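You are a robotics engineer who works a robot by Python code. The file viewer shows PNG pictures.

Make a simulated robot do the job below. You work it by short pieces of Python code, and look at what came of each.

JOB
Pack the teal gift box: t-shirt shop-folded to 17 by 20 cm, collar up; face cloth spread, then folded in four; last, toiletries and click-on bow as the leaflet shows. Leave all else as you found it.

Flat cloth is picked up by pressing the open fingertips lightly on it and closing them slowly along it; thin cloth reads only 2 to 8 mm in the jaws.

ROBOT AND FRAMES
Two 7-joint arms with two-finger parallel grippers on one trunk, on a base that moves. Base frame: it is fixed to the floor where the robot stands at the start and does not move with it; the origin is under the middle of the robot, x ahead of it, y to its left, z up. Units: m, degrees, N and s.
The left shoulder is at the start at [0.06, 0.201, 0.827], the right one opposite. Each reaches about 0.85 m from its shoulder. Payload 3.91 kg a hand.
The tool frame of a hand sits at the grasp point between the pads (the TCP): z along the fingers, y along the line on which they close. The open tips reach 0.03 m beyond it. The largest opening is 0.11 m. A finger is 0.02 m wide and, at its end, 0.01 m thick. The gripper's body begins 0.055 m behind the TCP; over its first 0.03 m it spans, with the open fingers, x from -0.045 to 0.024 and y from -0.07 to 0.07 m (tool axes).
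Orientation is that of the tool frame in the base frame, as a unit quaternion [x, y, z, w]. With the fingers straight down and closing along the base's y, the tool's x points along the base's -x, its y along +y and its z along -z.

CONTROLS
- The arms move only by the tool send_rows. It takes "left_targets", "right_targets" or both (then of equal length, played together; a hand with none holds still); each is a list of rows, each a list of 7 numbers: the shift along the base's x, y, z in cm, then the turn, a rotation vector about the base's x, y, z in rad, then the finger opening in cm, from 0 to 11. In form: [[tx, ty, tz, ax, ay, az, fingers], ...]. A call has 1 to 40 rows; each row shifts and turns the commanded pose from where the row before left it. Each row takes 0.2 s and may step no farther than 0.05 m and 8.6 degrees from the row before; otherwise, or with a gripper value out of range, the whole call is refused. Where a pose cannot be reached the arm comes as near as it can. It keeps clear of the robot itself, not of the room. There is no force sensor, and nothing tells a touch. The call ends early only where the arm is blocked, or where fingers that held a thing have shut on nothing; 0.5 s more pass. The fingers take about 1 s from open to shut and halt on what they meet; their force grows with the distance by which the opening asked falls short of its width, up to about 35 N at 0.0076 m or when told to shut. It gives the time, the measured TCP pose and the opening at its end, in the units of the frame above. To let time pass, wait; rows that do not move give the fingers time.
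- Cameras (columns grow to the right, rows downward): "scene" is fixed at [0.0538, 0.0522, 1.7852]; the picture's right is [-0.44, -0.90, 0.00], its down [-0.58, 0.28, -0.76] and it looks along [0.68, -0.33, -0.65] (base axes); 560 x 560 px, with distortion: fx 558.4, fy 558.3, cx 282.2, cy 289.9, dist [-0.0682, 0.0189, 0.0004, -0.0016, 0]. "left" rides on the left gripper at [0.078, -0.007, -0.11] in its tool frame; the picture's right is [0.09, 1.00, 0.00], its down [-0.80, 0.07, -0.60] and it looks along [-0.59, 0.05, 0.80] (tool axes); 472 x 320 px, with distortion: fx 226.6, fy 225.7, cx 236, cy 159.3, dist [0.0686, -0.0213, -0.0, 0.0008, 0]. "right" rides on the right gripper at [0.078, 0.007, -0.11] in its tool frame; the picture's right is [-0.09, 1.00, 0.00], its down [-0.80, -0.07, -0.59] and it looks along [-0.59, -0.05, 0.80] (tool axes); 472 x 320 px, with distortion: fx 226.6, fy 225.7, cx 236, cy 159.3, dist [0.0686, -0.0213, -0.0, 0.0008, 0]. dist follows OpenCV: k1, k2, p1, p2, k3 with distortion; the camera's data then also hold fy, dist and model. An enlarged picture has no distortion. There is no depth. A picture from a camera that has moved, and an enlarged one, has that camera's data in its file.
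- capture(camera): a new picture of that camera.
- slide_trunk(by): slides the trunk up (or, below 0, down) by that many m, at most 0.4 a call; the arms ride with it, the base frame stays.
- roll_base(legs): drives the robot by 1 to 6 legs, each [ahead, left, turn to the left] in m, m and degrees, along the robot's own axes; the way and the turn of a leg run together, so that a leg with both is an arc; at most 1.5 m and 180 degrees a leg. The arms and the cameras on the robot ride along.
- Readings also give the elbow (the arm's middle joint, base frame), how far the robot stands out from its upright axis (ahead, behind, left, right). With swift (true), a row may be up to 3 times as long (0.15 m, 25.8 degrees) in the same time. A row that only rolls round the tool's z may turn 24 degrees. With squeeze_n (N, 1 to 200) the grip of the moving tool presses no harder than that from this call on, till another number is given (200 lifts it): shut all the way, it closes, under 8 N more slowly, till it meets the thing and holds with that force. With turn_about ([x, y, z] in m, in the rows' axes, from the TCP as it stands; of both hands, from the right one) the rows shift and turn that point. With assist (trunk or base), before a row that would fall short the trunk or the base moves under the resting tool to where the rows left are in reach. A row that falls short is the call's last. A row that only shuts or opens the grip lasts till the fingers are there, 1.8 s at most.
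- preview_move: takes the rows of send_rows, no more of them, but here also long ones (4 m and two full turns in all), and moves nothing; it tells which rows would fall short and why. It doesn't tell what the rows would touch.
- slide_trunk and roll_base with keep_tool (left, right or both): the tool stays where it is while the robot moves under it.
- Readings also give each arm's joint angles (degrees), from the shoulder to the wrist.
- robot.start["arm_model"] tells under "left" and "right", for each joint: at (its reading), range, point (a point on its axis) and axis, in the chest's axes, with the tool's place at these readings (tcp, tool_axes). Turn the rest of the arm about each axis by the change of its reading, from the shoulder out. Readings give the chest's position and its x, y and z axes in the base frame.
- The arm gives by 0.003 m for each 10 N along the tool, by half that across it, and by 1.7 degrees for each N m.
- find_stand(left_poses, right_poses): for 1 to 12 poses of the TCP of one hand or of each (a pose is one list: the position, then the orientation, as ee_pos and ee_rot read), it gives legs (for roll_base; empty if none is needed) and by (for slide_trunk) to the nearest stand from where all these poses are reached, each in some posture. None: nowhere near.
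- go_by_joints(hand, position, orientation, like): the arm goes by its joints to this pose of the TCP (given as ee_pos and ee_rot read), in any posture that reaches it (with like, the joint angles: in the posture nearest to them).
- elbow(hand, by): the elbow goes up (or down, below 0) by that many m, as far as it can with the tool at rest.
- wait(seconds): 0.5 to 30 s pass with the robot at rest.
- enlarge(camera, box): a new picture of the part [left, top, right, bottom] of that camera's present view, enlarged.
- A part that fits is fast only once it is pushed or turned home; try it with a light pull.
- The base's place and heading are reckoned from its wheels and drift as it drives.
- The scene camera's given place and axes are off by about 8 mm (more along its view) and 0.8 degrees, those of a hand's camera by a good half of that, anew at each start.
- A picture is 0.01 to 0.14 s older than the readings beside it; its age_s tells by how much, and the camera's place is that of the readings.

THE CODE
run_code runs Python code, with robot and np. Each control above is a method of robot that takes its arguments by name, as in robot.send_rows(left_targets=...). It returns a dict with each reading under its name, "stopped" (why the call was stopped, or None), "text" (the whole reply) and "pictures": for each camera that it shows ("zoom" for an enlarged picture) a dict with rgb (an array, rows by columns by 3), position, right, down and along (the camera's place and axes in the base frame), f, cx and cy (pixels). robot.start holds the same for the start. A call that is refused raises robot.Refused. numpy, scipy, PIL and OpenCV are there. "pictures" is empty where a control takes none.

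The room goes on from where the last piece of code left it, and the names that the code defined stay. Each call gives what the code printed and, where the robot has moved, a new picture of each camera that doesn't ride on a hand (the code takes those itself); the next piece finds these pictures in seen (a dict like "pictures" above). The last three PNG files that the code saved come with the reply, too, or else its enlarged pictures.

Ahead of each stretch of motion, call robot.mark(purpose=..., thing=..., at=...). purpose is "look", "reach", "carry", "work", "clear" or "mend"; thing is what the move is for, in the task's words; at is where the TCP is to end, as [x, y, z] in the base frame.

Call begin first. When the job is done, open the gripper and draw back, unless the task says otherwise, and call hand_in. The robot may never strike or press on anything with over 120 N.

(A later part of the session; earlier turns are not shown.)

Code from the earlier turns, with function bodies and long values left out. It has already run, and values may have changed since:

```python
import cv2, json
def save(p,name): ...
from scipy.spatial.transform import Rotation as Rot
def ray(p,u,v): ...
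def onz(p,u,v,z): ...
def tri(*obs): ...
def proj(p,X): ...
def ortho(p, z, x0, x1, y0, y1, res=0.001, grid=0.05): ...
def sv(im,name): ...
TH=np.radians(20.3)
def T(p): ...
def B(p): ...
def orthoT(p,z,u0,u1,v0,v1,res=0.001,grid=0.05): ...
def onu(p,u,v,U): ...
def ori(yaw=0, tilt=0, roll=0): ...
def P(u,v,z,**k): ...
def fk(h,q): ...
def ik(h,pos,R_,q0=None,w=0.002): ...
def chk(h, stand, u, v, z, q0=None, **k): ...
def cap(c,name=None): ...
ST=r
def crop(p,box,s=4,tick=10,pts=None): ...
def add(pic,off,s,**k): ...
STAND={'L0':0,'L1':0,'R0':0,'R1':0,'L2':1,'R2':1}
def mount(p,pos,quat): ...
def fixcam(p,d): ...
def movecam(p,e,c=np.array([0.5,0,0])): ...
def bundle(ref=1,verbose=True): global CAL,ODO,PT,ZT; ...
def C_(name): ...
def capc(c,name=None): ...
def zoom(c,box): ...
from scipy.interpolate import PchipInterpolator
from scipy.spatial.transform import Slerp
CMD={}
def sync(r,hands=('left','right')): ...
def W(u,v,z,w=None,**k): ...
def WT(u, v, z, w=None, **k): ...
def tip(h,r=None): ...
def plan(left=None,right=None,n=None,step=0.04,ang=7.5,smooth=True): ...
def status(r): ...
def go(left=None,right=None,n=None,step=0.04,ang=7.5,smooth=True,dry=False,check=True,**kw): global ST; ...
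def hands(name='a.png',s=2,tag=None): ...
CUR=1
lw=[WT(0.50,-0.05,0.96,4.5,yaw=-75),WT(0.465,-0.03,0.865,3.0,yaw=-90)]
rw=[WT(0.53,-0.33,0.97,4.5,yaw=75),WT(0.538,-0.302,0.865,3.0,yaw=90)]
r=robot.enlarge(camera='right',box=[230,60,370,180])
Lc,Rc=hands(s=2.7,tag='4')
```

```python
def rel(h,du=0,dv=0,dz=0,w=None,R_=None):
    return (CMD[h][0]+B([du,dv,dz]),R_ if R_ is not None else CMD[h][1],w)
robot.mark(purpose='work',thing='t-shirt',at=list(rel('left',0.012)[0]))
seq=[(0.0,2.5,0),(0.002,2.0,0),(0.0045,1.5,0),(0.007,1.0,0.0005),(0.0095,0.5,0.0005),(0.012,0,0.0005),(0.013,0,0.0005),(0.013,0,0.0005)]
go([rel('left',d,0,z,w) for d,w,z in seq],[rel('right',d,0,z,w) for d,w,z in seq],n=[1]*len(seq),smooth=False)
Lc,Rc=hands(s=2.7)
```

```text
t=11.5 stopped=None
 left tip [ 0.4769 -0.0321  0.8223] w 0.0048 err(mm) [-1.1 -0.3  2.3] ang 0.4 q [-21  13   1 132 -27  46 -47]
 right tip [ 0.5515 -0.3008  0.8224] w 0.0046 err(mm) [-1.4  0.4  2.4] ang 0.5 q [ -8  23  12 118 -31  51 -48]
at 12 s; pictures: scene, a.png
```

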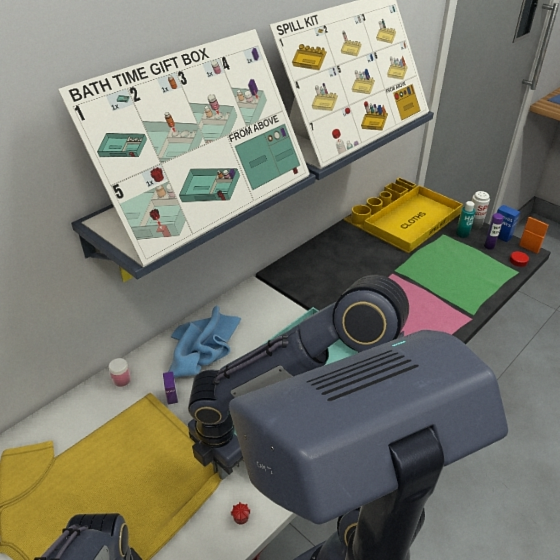

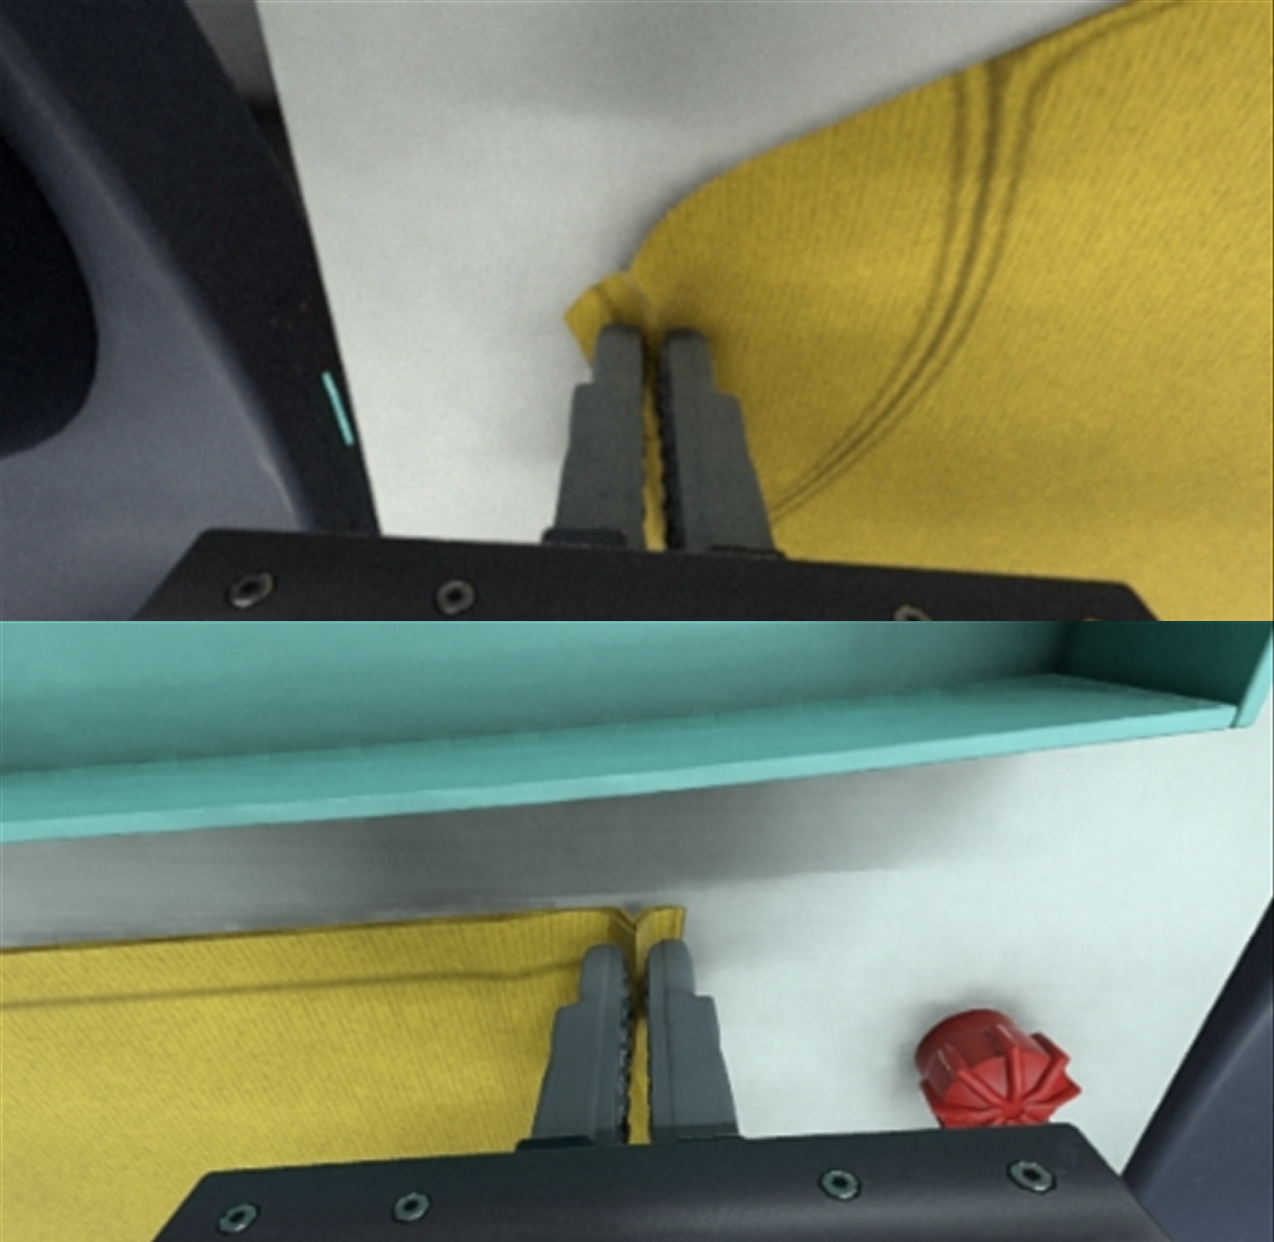

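```python
def arc(u0,u1,v0,v1,h,z0,z1,yaw,t0,t1,N=8):
    out=[]
    for i in range(1,N+1):
        s=i/N;th=np.pi*s;a=(1-np.cos(th))/2
        out.append(WT(u0+(u1-u0)*a,v0+(v1-v0)*a,z0+(z1-z0)*s+h*np.sin(th),yaw=yaw,tilt=t0+(t1-t0)*min(1,max(0,(s-0.1)/0.8))))
    return out
lw=arc(0.478,0.682,-0.032,-0.032,0.082,0.8225,0.836,-90,0,-35)
rw=arc(0.553,0.609,-0.301,-0.301,0.021,0.8225,0.835,90,0,-35)
robot.mark(purpose='work',thing='t-shirt',at=list(lw[-1][0]))
go(lw,rw,n=[2]*8)
Lc,Rc=hands(s=2.7)
save(robot.enlarge(camera='scene',box=[0,330,260,560])['pictures']['zoom'],'b.png')
```

```text
t=15.9 stopped=None
 left tip [ 0.681  -0.0316  0.836 ] w 0.0028 err(mm) [-1.   0.4  0. ] ang 0.2 q [ -8  60   0  53 -12 105 -74]
 right tip [ 0.6087 -0.301   0.8351] w 0.0043 err(mm) [-0.2  0.   0.1] ang 0.2 q [ -3  49  12  77 -17  94 -64]
at 16 s; pictures: scene, a.png, b.png
```

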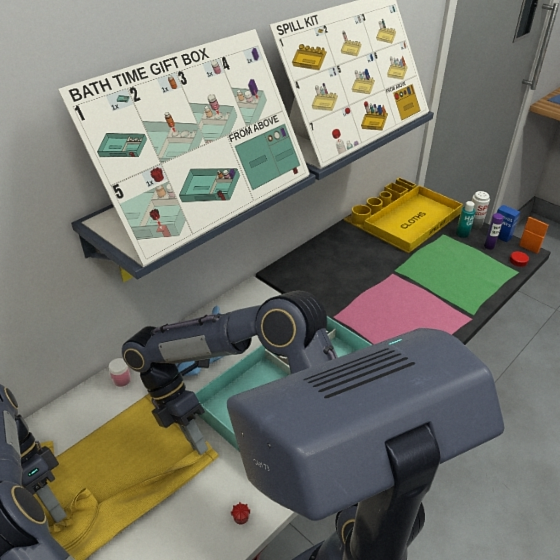

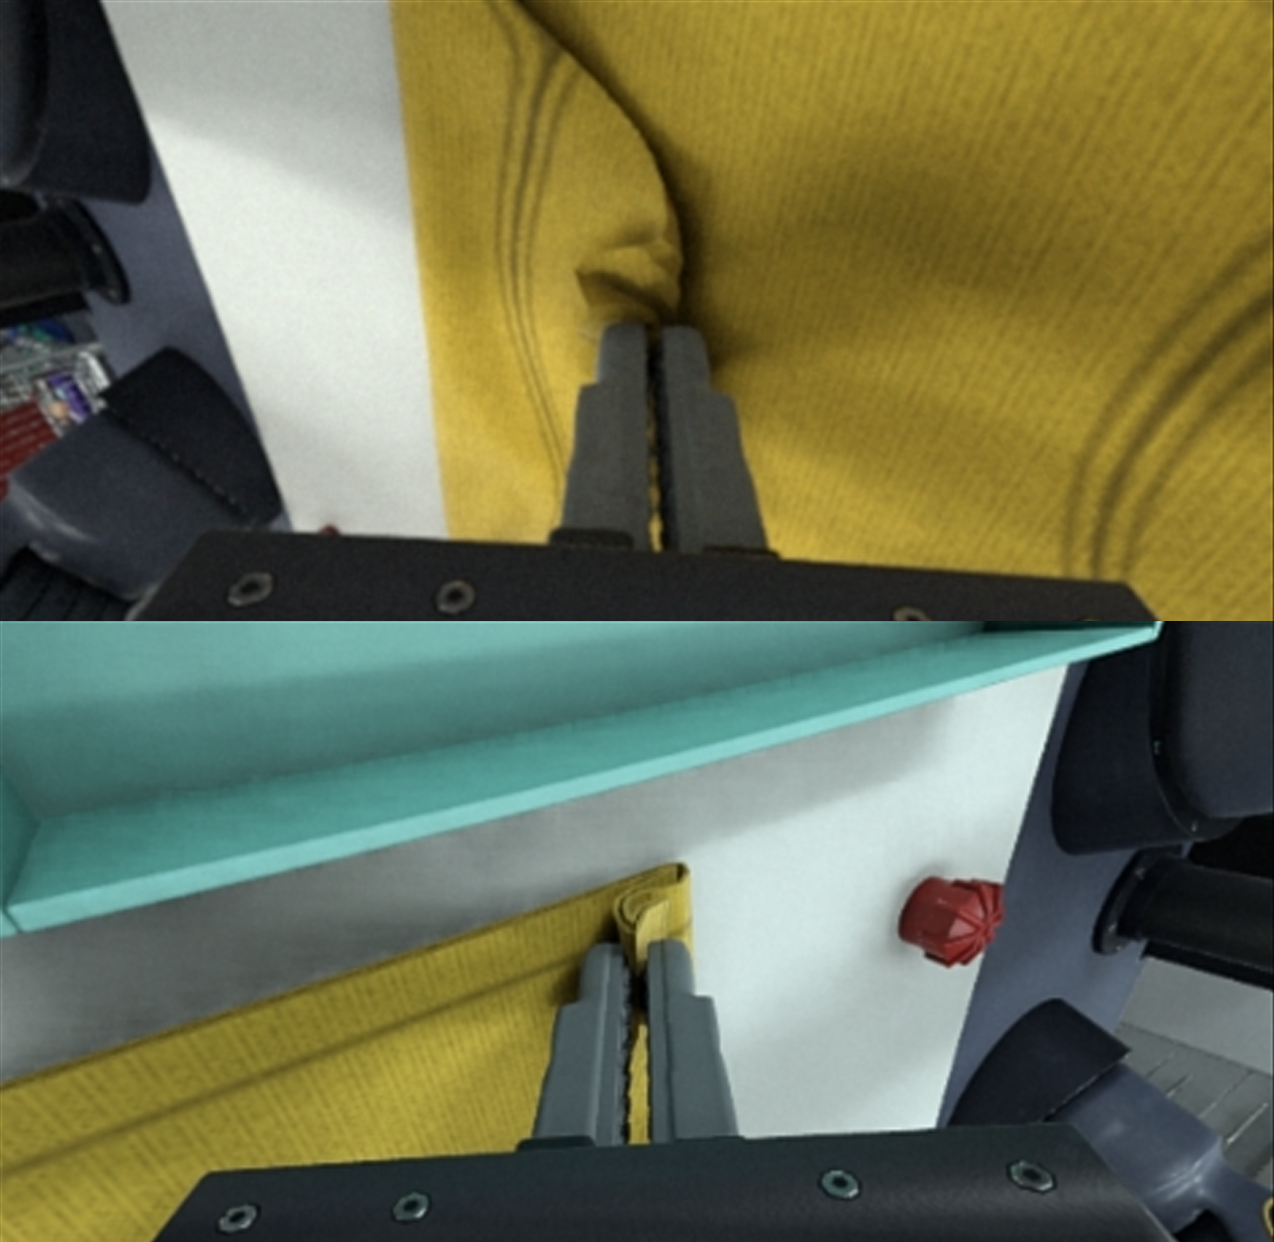

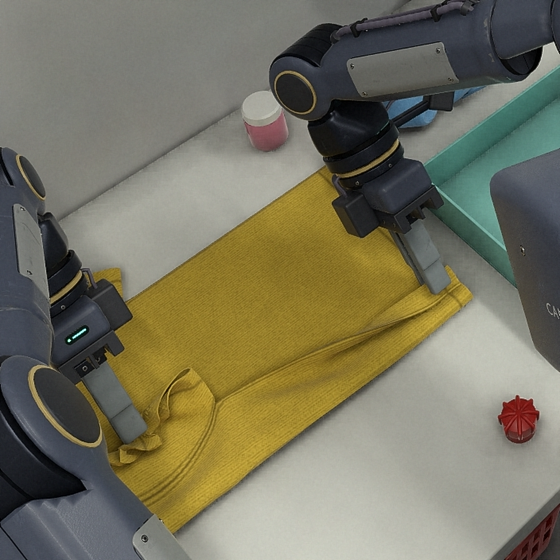

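```python
def sceneT(z=0.824,box=(0,330,260,560),ext=(0.45,0.95,-0.40,0.12),res=0.0006,grid=0.05):
    return orthoT(zoom('scene',box),z,*ext,res=res,grid=grid)
sv(sceneT(),'a.png')
for u,v in[(392,5),(412,200),(440,450),(450,535)]:print(T(onz(Lc,u/2.7,v/2.7,0.824)))
for u,v in[(690,875),(693,950),(697,990)]:print(T(onz(Rc,u/2.7,v/2.7-230,0.824)))
for u,v in[(678,865),(300,990),(5,1082)]:print('hem',T(onz(Rc,u/2.7,v/2.7-230,0.822)))
```

```text
[0.5832 0.031  0.824 ]
[ 0.5801 -0.0193  0.824 ]
[ 0.5767 -0.1234  0.824 ]
[ 0.5761 -0.1757  0.824 ]
[ 0.5816 -0.318   0.824 ]
[ 0.5813 -0.295   0.824 ]
[ 0.5802 -0.2806  0.824 ]
hem [ 0.5841 -0.3209  0.822 ]
hem [ 0.6818 -0.3211  0.822 ]
hem [ 0.7273 -0.3216  0.822 ]
at 16 s; pictures: a.png
```

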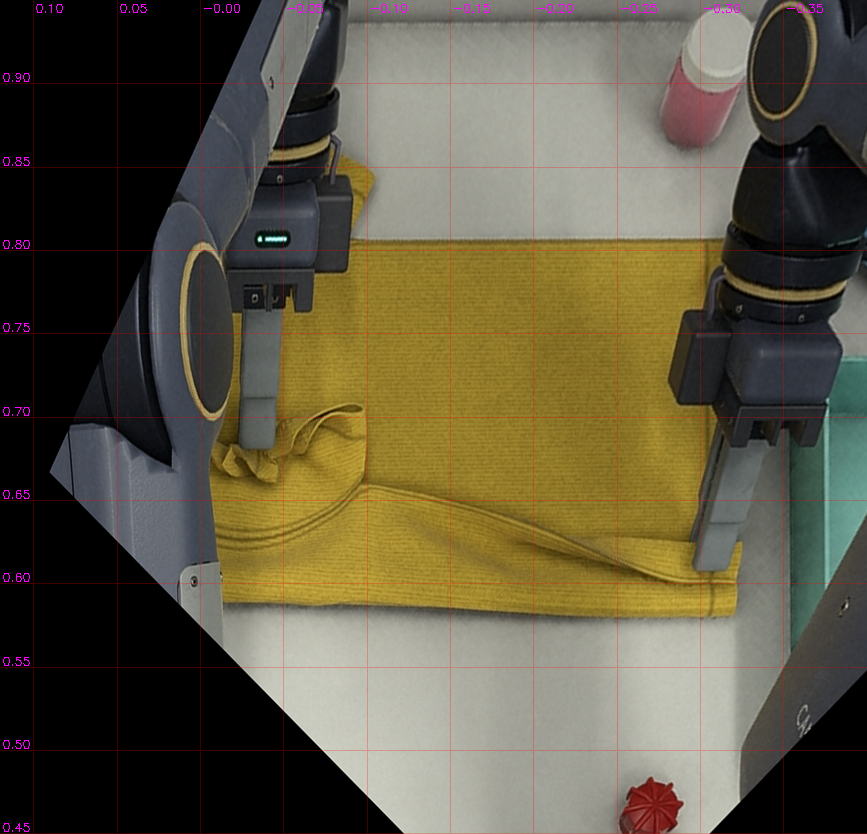

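```python
lw=[WT(0.682,-0.032,0.8355,1.5,yaw=-90,tilt=-30),WT(0.692,-0.032,0.831,1.8,yaw=-90,tilt=-12),WT(0.712,-0.032,0.8285,1.8,yaw=-90),WT(0.748,-0.032,0.829,2.0,yaw=-90),WT(0.80,-0.032,0.865,2.6,yaw=-90),WT(0.855,-0.032,0.868,2.6,yaw=-90)]
rw=[WT(0.609,-0.301,0.8345,1.5,yaw=90,tilt=-30),WT(0.617,-0.301,0.831,1.8,yaw=90,tilt=-12),WT(0.635,-0.301,0.8285,1.8,yaw=90),WT(0.668,-0.301,0.829,2.0,yaw=90),WT(0.725,-0.298,0.865,2.4,yaw=90),WT(0.785,-0.298,0.868,2.4,yaw=90)]
robot.mark(purpose='clear',thing='t-shirt',at=list(lw[-1][0]))
go(lw,rw,n=[2,3,2,3,3,3])
Lc,Rc=hands(s=2.7)
sv(sceneT(),'b.png')
```

```text
t=19.6 stopped=None
 left tip [ 0.8541 -0.0315  0.8688] w 0.0258 err(mm) [-0.8  0.5  0.8] ang 0.5 q [-11  67  -1  26 -19  91 -80]
 right tip [ 0.7845 -0.2978  0.8685] w 0.0224 err(mm) [-0.3  0.3  0.5] ang 0.4 q [ -7  50  11  59 -28  78 -68]
at 20 s; pictures: scene, a.png, b.png
```

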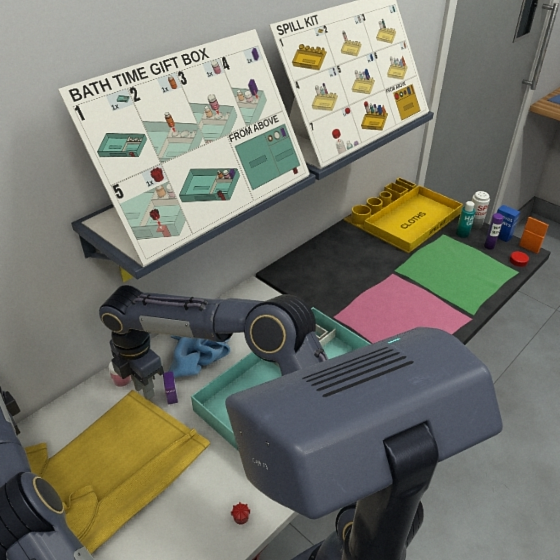

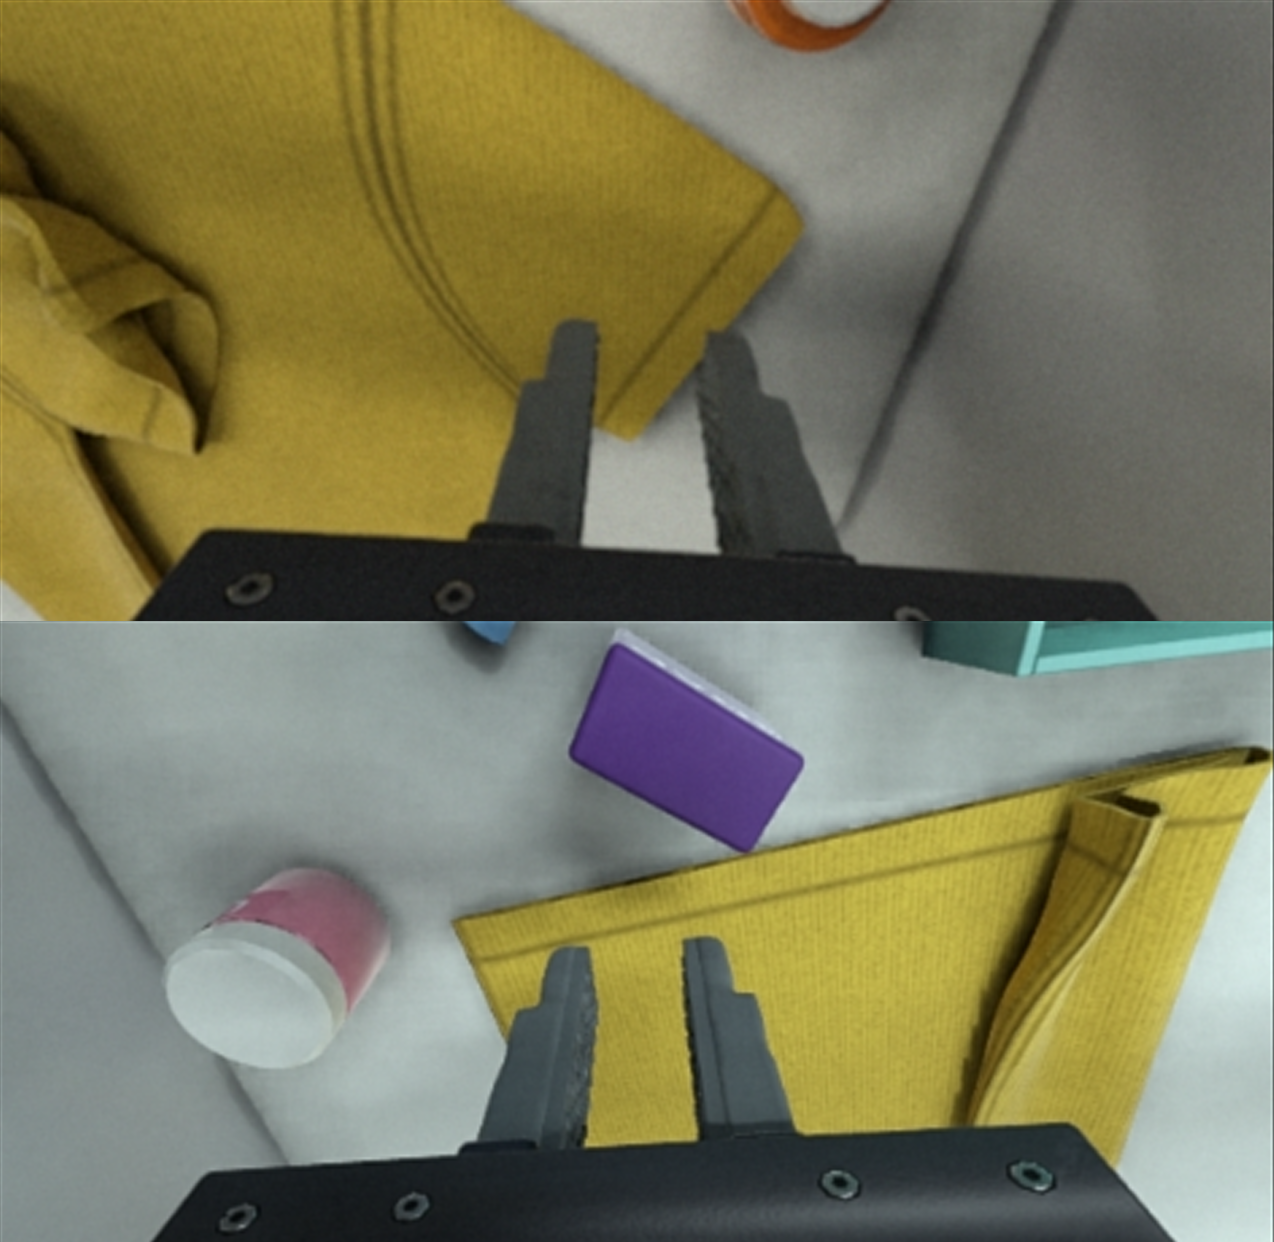

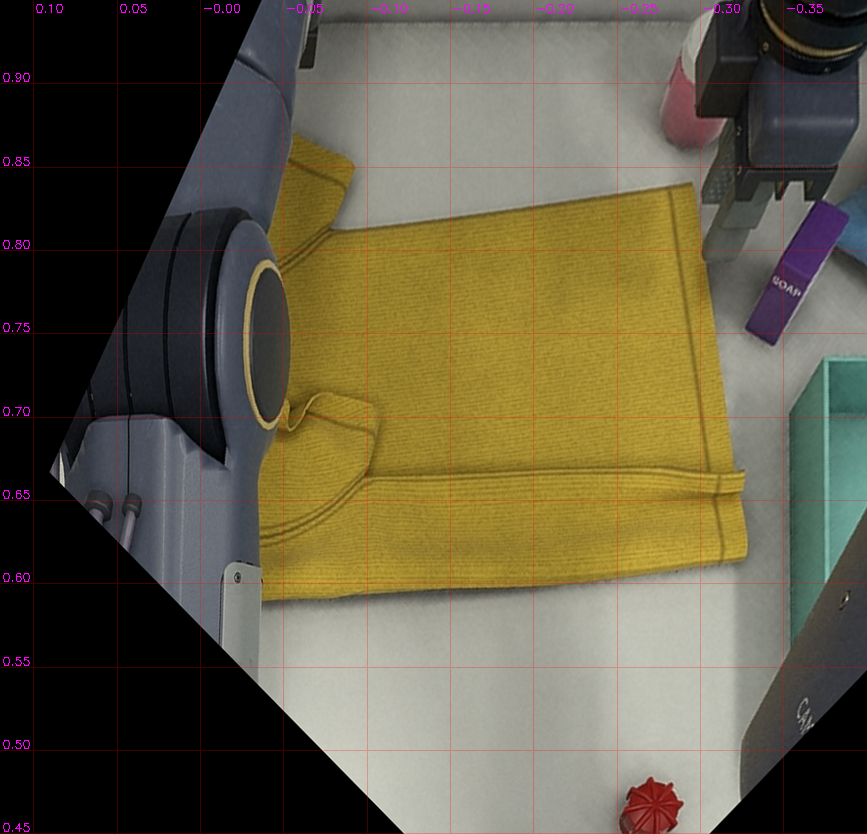

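```python
Lc,Rc=hands(s=2.7,tag='5')
for n,u,v in[('J',805,228),('I',630,441),('shoulder',503,0)]:print(n,T(onz(Lc,u/2.7,v/2.7,0.822)))
for n,u,v in[('Bc',454,921),('far edge',505,1040),('hem',900,822),('hem fold',1268,752),('near',1180,985),('near',1118,1160)]:print(n,T(onz(Rc,u/2.7,v/2.7-230,0.823)))
Sc=C_('S0')
X,e=tri((Rc,253/2.7,1005/2.7-230),(C_('L2'),481/3,464/3),(Sc,354/3,290+226/3));print('jar top',T(X),e)
for (u,v),(a,b),(c,d) in [((567,752),(355,326),(488,249)),((617,642),(316,303),(518,245)),((806,762),(343,240),(524,290)),((750,855),(388,263),(494,294))]:
    X,e=tri((Rc,u/2.7,v/2.7-230),(C_('L2'),a/3,b/3),(Sc,c/3,290+d/3));print('soap',T(X),e)
sv(np.hstack([orthoT(Lc,0.823,0.55,0.96,-0.36,0.12,res=0.0007),orthoT(Rc,0.823,0.55,0.96,-0.40,0.0,res=0.0007)]),'a.png')
```

```text
J [ 0.8985 -0.0103  0.822 ]
I [ 0.8533 -0.0938  0.822 ]
shoulder [0.8129 0.0365 0.822 ]
Bc [ 0.8439 -0.2978  0.823 ]
far edge [ 0.8375 -0.2499  0.823 ]
hem [ 0.706  -0.3169  0.823 ]
hem fold [ 0.6117 -0.3257  0.823 ]
near [ 0.6027 -0.2521  0.823 ]
near [ 0.5913 -0.1654  0.823 ]
jar top [ 0.8868 -0.2966  0.8656] [0.0013, 0.0011, 0.0015]
soap [ 0.7949 -0.3521  0.8697] [0.0005, 0.0011, 0.0007]
soap [ 0.7829 -0.3695  0.8698] [0.0004, 0.0009, 0.0006]
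soap [ 0.7462 -0.3466  0.8712] [0.0006, 0.0009, 0.0004]
soap [ 0.7568 -0.3283  0.8712] [0.0005, 0.0015, 0.0013]
at 20 s; pictures: a.png
```

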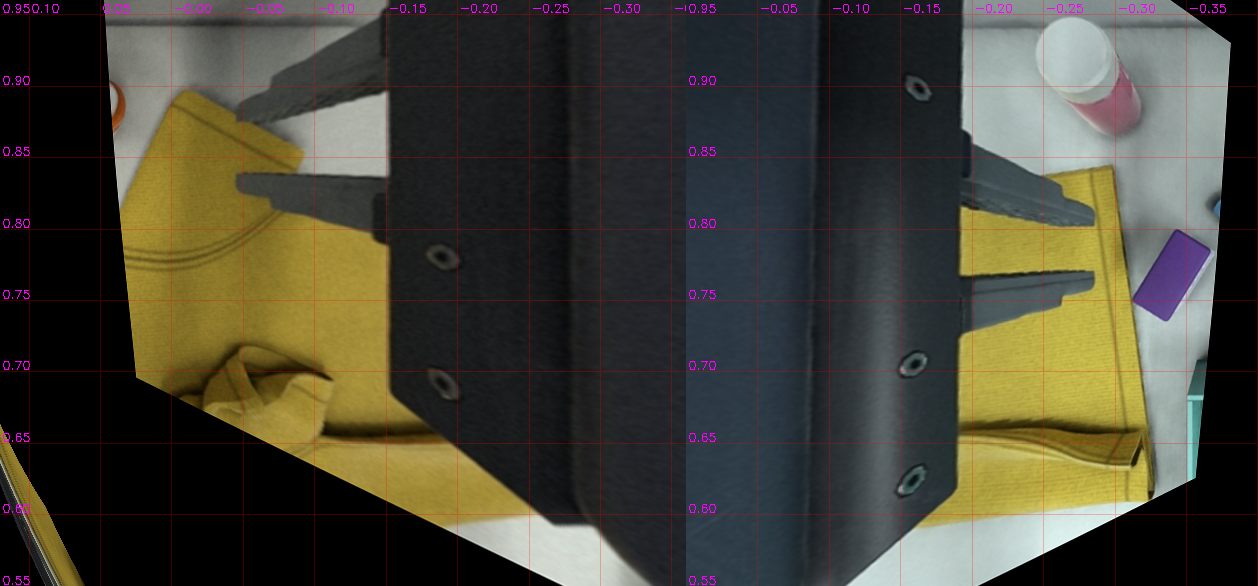

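```python
yl,yr=-90+5,90+7.7
robot.mark(purpose='reach',thing='t-shirt',at=list(W(0.868,-0.019,0.85)[0]))
go([WT(0.867,-0.019,0.838,2.2,yaw=yl),WT(0.868,-0.019,0.820,2.2,yaw=yl)],[WT(0.821,-0.267,0.840,2.2,yaw=yr),WT(0.8223,-0.267,0.820,2.2,yaw=yr)],n=[3,3])
Lc,Rc=hands(s=2.7)
```

```text
t=21.4 stopped=None
 left tip [ 0.8676 -0.0189  0.8225] w 0.0197 err(mm) [-0.5  0.1  2.5] ang 0.1 q [ -8  71  -1  25 -19  87 -76]
 right tip [ 0.8221 -0.2667  0.8223] w 0.0223 err(mm) [-0.3  0.2  2.3] ang 0.2 q [ -8  62  12  48 -30  78 -75]
at 22 s; pictures: scene, a.png
```

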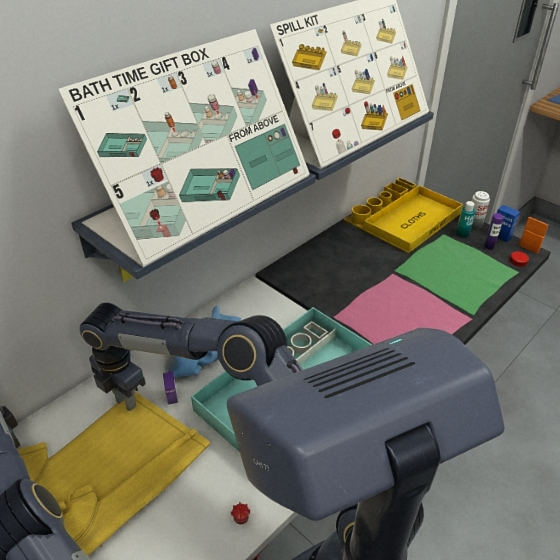

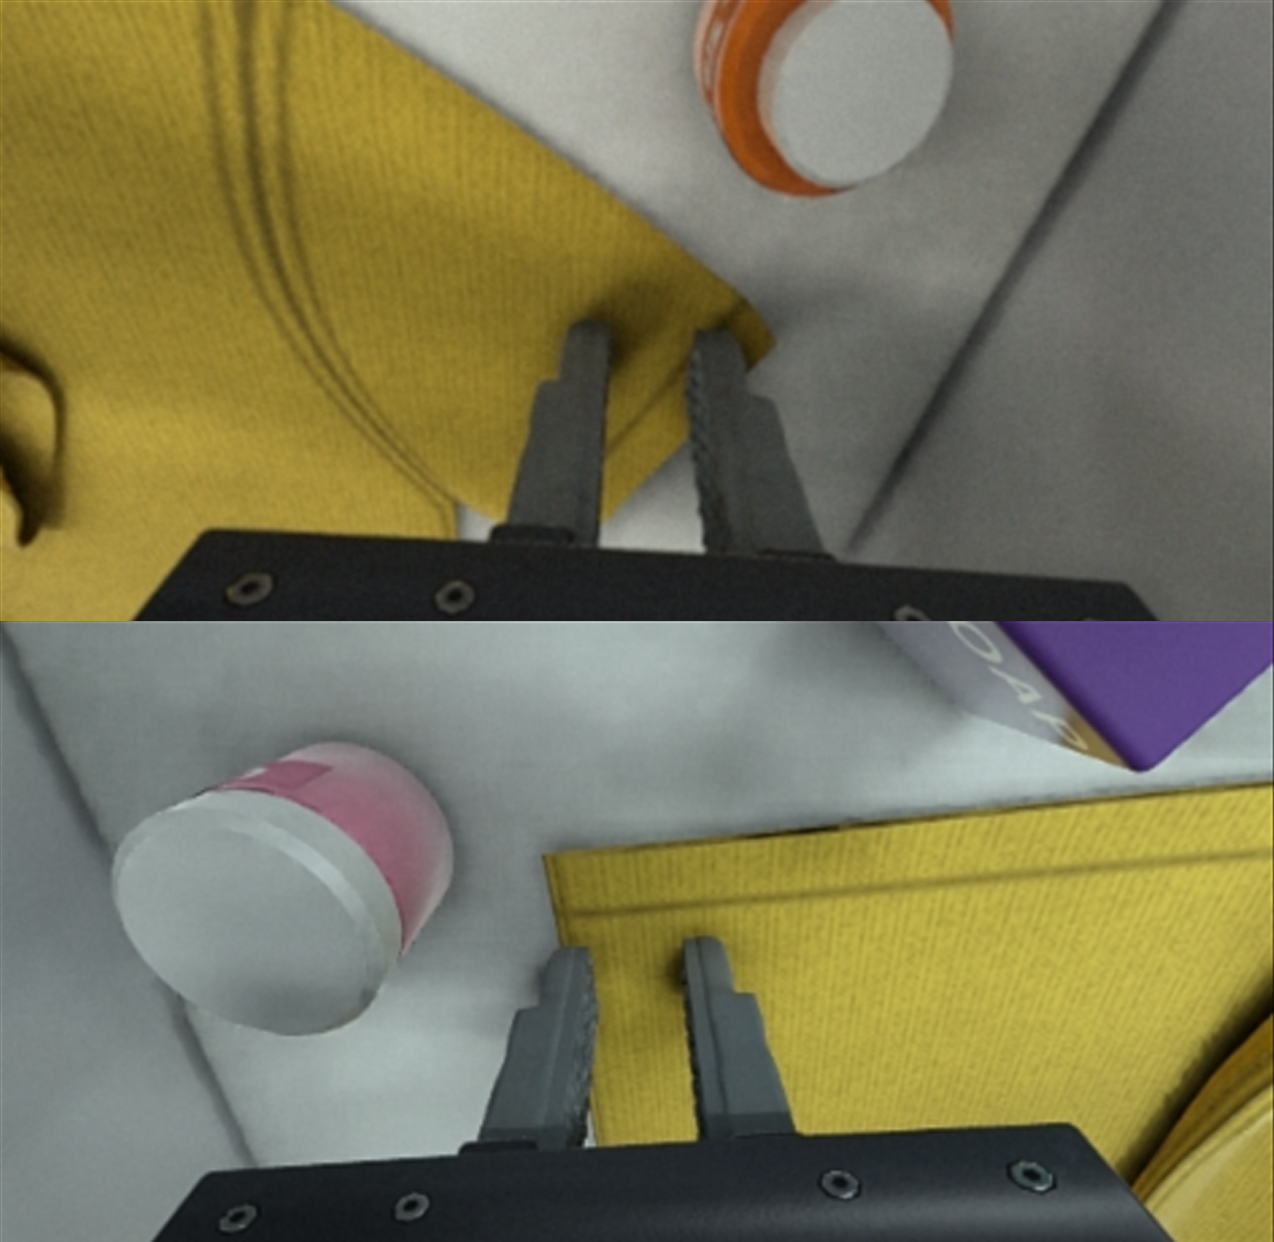

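```python
hands(s=2.7,tag='6')
robot.mark(purpose='work',thing='t-shirt',at=list(rel('left',-0.008)[0]))
sl=[(0.002,1.97),(0.004,1.55),(0.006,1.1),(0.0075,0.6),(0.008,0),(0.008,0),(0.008,0)]
sr=[(0.002,2.2),(0.0045,1.7),(0.007,1.2),(0.0088,0.6),(0.009,0),(0.009,0),(0.009,0)]
go([rel('left',-d,-d*0.09,0,w) for d,w in sl],[rel('right',-d,-d*0.134,0,w) for d,w in sr],n=[1]*7,smooth=False)
Lc,Rc=hands(s=2.7)
sv(sceneT(),'b.png')
```

```text
t=24.0 stopped=None
 left tip [ 0.8592 -0.0195  0.8226] w 0.0000 err(mm) [-1.   0.2  2.6] ang 0.4 q [ -8  68  -2  32 -19  83 -75]
 right tip [ 0.8134 -0.268   0.8223] w 0.0000 err(mm) [0.  0.2 2.3] ang 0.2 q [ -8  60  12  51 -30  76 -74]
at 24 s; pictures: scene, a.png, b.png
```

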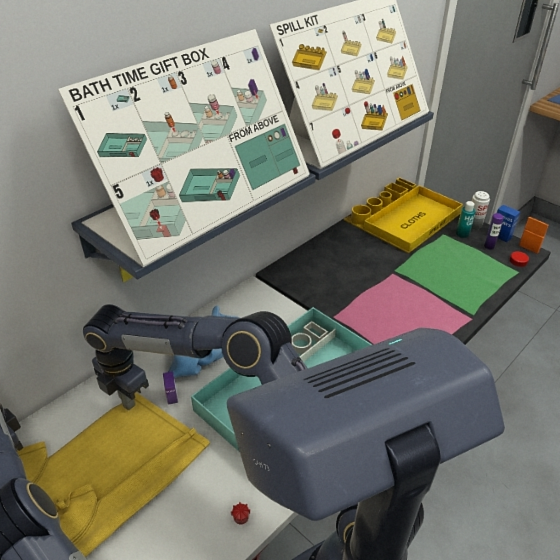

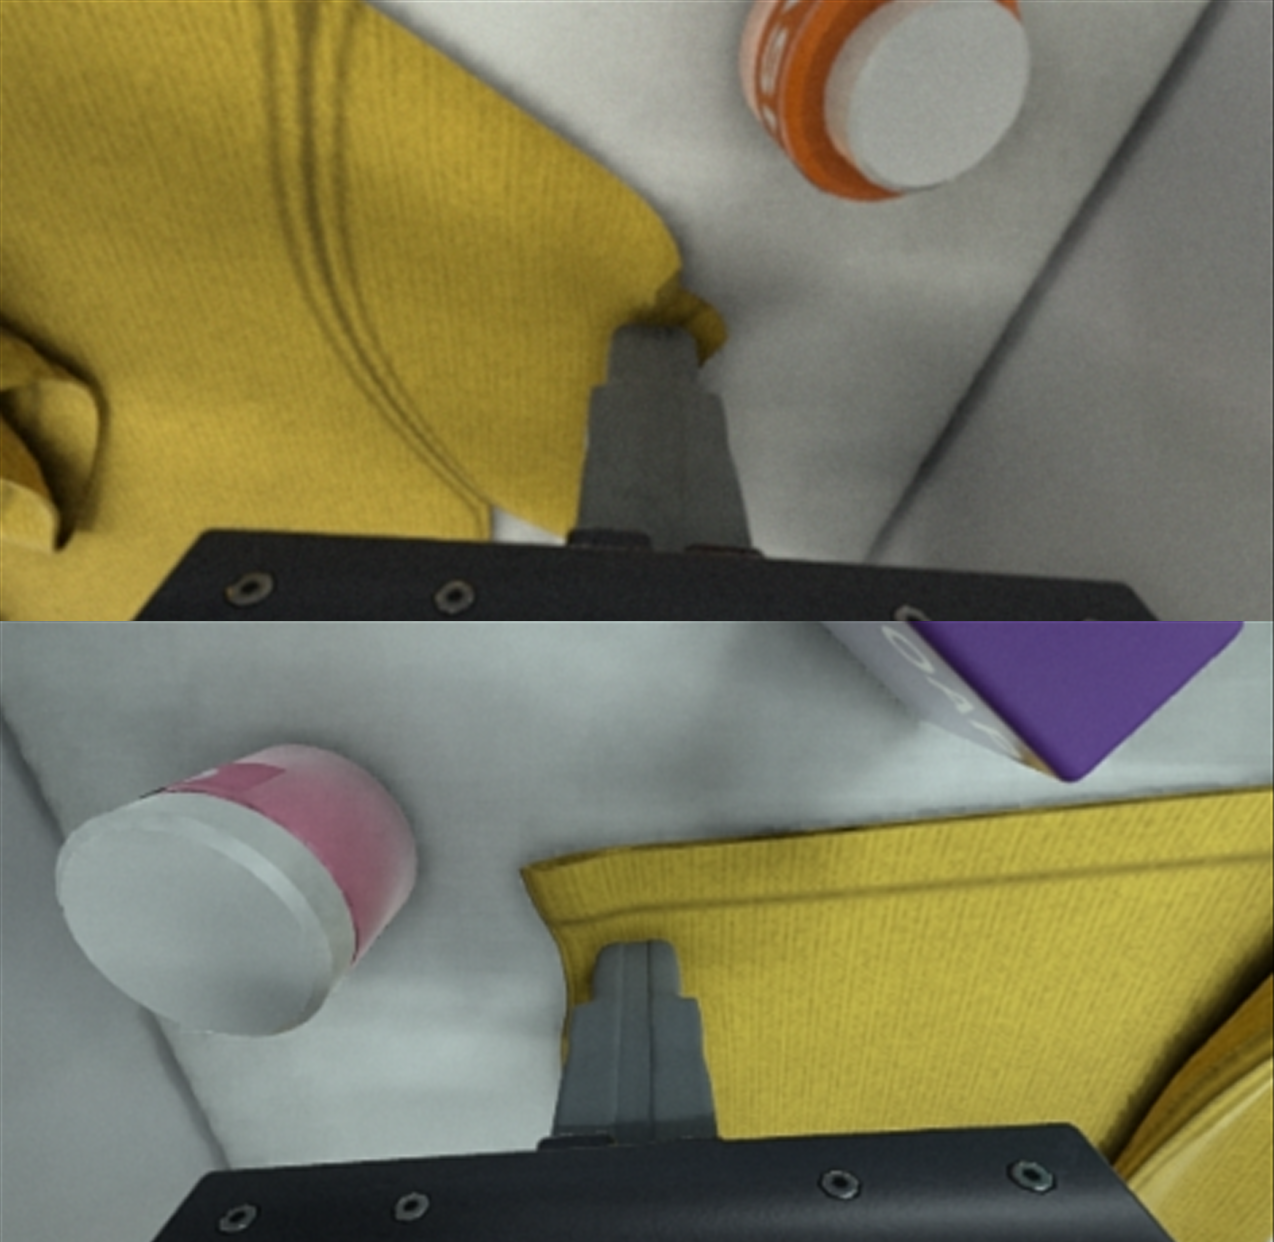

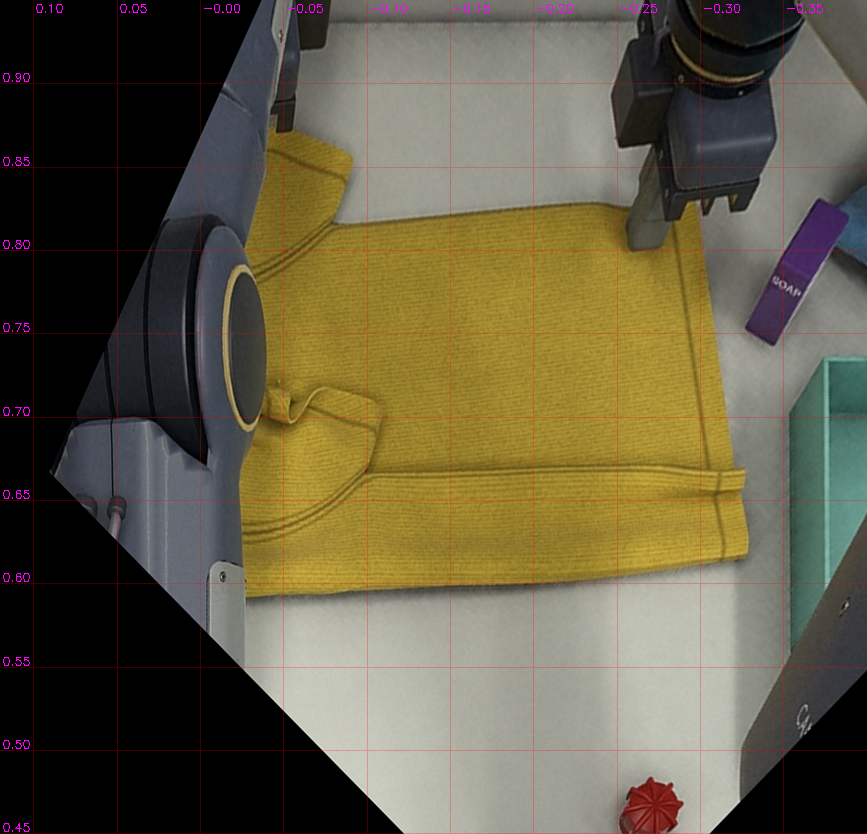

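```python
robot.mark(purpose='mend',thing='t-shirt',at=list(W(0.862,-0.019,0.862)[0]))
go([WT(0.859,-0.0195,0.830,0,yaw=yl),WT(0.861,-0.0195,0.833,3.2,yaw=yl)],[WT(0.8135,-0.268,0.830,0,yaw=yr),WT(0.815,-0.268,0.833,3.2,yaw=yr)],n=[2,2])
Lc,Rc=hands(s=2.7)
def ov(c,h,z=0.8225,r=0.06,res=0.0003):
    t=tip(h); im=orthoT(c,z,t[0]-r,t[0]+r,t[1]-r,t[1]+r,res=res,grid=0.01 if r<0.07 else 0.02)
    Rt=Rot.from_euler('z',-TH)*Rot.from_quat(ST[h+'_ee_rot']);w=ST[h+'_width']
    for s in(-1,1):
        pts=[t+Rt.apply([x,s*(w/2+y),0]) for x,y in((-.009,0),(.009,0),(.009,.009),(-.009,.009))]
        cv2.polylines(im,[np.array([[(t[1]+r-p[1])/res,(t[0]+r-p[0])/res] for p in pts]).astype(np.int32)],True,(0,0,255),1)
    return im
def ov2(Lc,Rc,**k):
    a,b=ov(Lc,'left',**k),ov(Rc,'right',**k);n=min(len(a),len(b));return np.hstack([a[:n],b[:n]])
sv(ov2(Lc,Rc,res=0.0002),'b.png')
```

```text
t=25.3 stopped=None
 left tip [ 0.8598 -0.0197  0.8338] w 0.0321 err(mm) [-1.2 -0.2  0.8] ang 0.2 q [ -9  68  -1  30 -19  86 -75]
 right tip [ 0.8148 -0.2679  0.8331] w 0.0321 err(mm) [-0.2  0.1  0.1] ang 0.2 q [ -8  60  12  50 -30  78 -75]
at 25 s; pictures: scene, a.png, b.png
```

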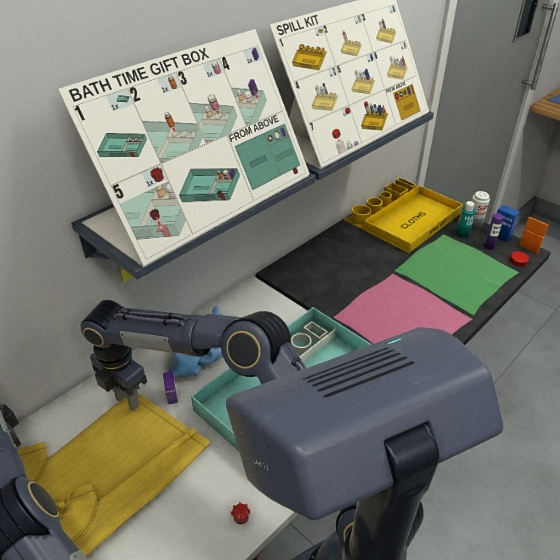

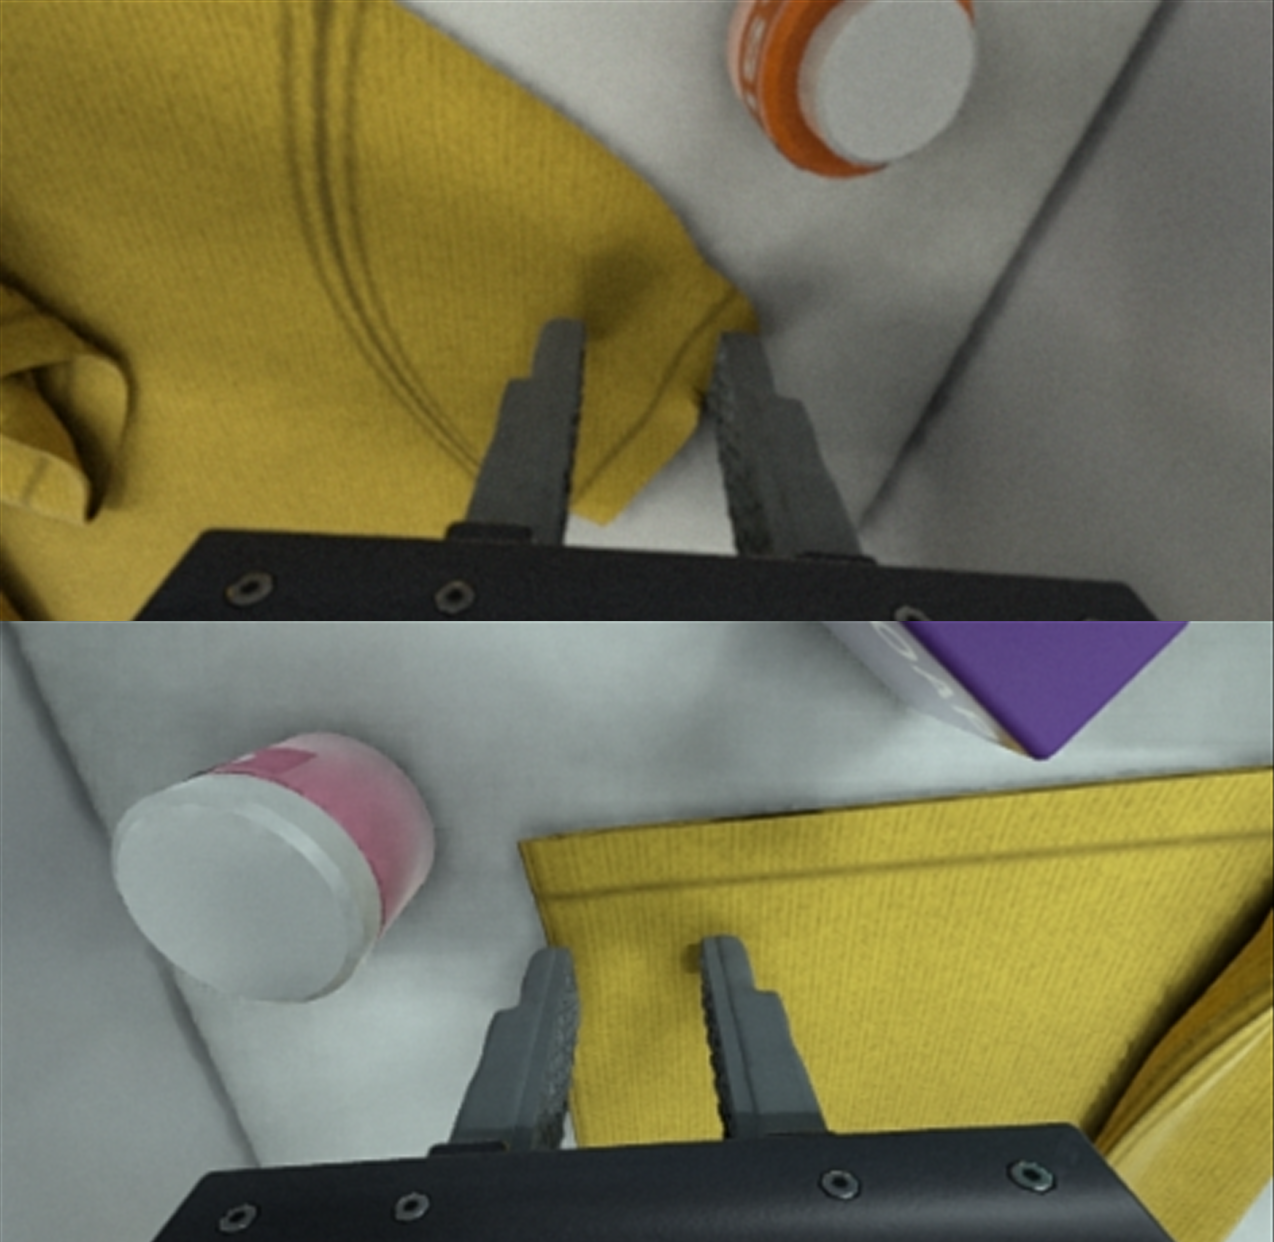

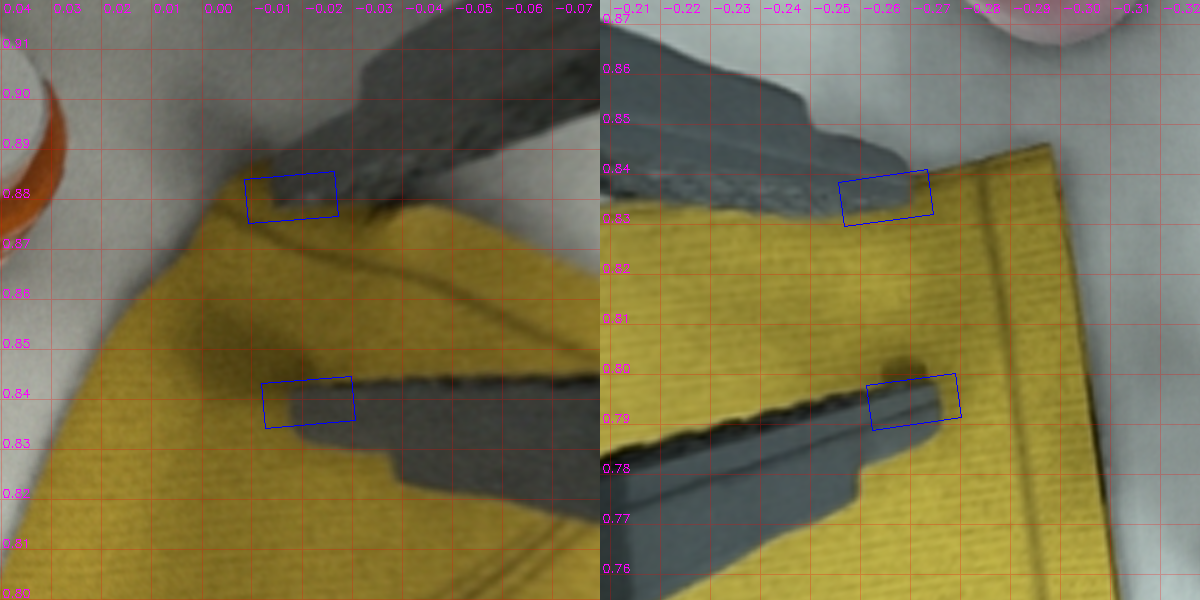

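```python
robot.mark(purpose='mend',thing='t-shirt',at=list(W(0.846,-0.019,0.85)[0]))
l0=np.array([0.858,-0.018]);r0=np.array([0.8135,-0.268]);al=np.array([1,0.087]);ar=np.array([0.991,0.134])
seq=[(0,3.2,0.823),(0,3.2,0.8193),(0,3.2,0.8193),(0.001,2.7,0.8193),(0.0035,2.2,0.8193),(0.006,1.7,0.8193),(0.0085,1.3,0.8195),(0.0105,0.9,0.8198),(0.0125,0.5,0.82),(0.0135,0,0.82),(0.0135,0,0.82),(0.0135,0,0.82)]
go([WT(*(l0-d*al),z,w,yaw=yl) for d,w,z in seq],[WT(*(r0-d*ar),z,w,yaw=yr) for d,w,z in seq],n=[2]+[1]*11,smooth=False)
Lc,Rc=hands(s=2.7)
sv(sceneT(),'b.png')
```

```text
t=27.9 stopped=None
 left tip [ 0.844  -0.0187  0.8226] w 0.0043 err(mm) [-0.6  0.5  2.6] ang 0.2 q [ -9  64  -2  40 -19  80 -74]
 right tip [ 0.8002 -0.2696  0.8224] w 0.0036 err(mm) [-0.   0.3  2.4] ang 0.2 q [ -8  57  11  56 -30  74 -73]
at 28 s; pictures: scene, a.png, b.png
```

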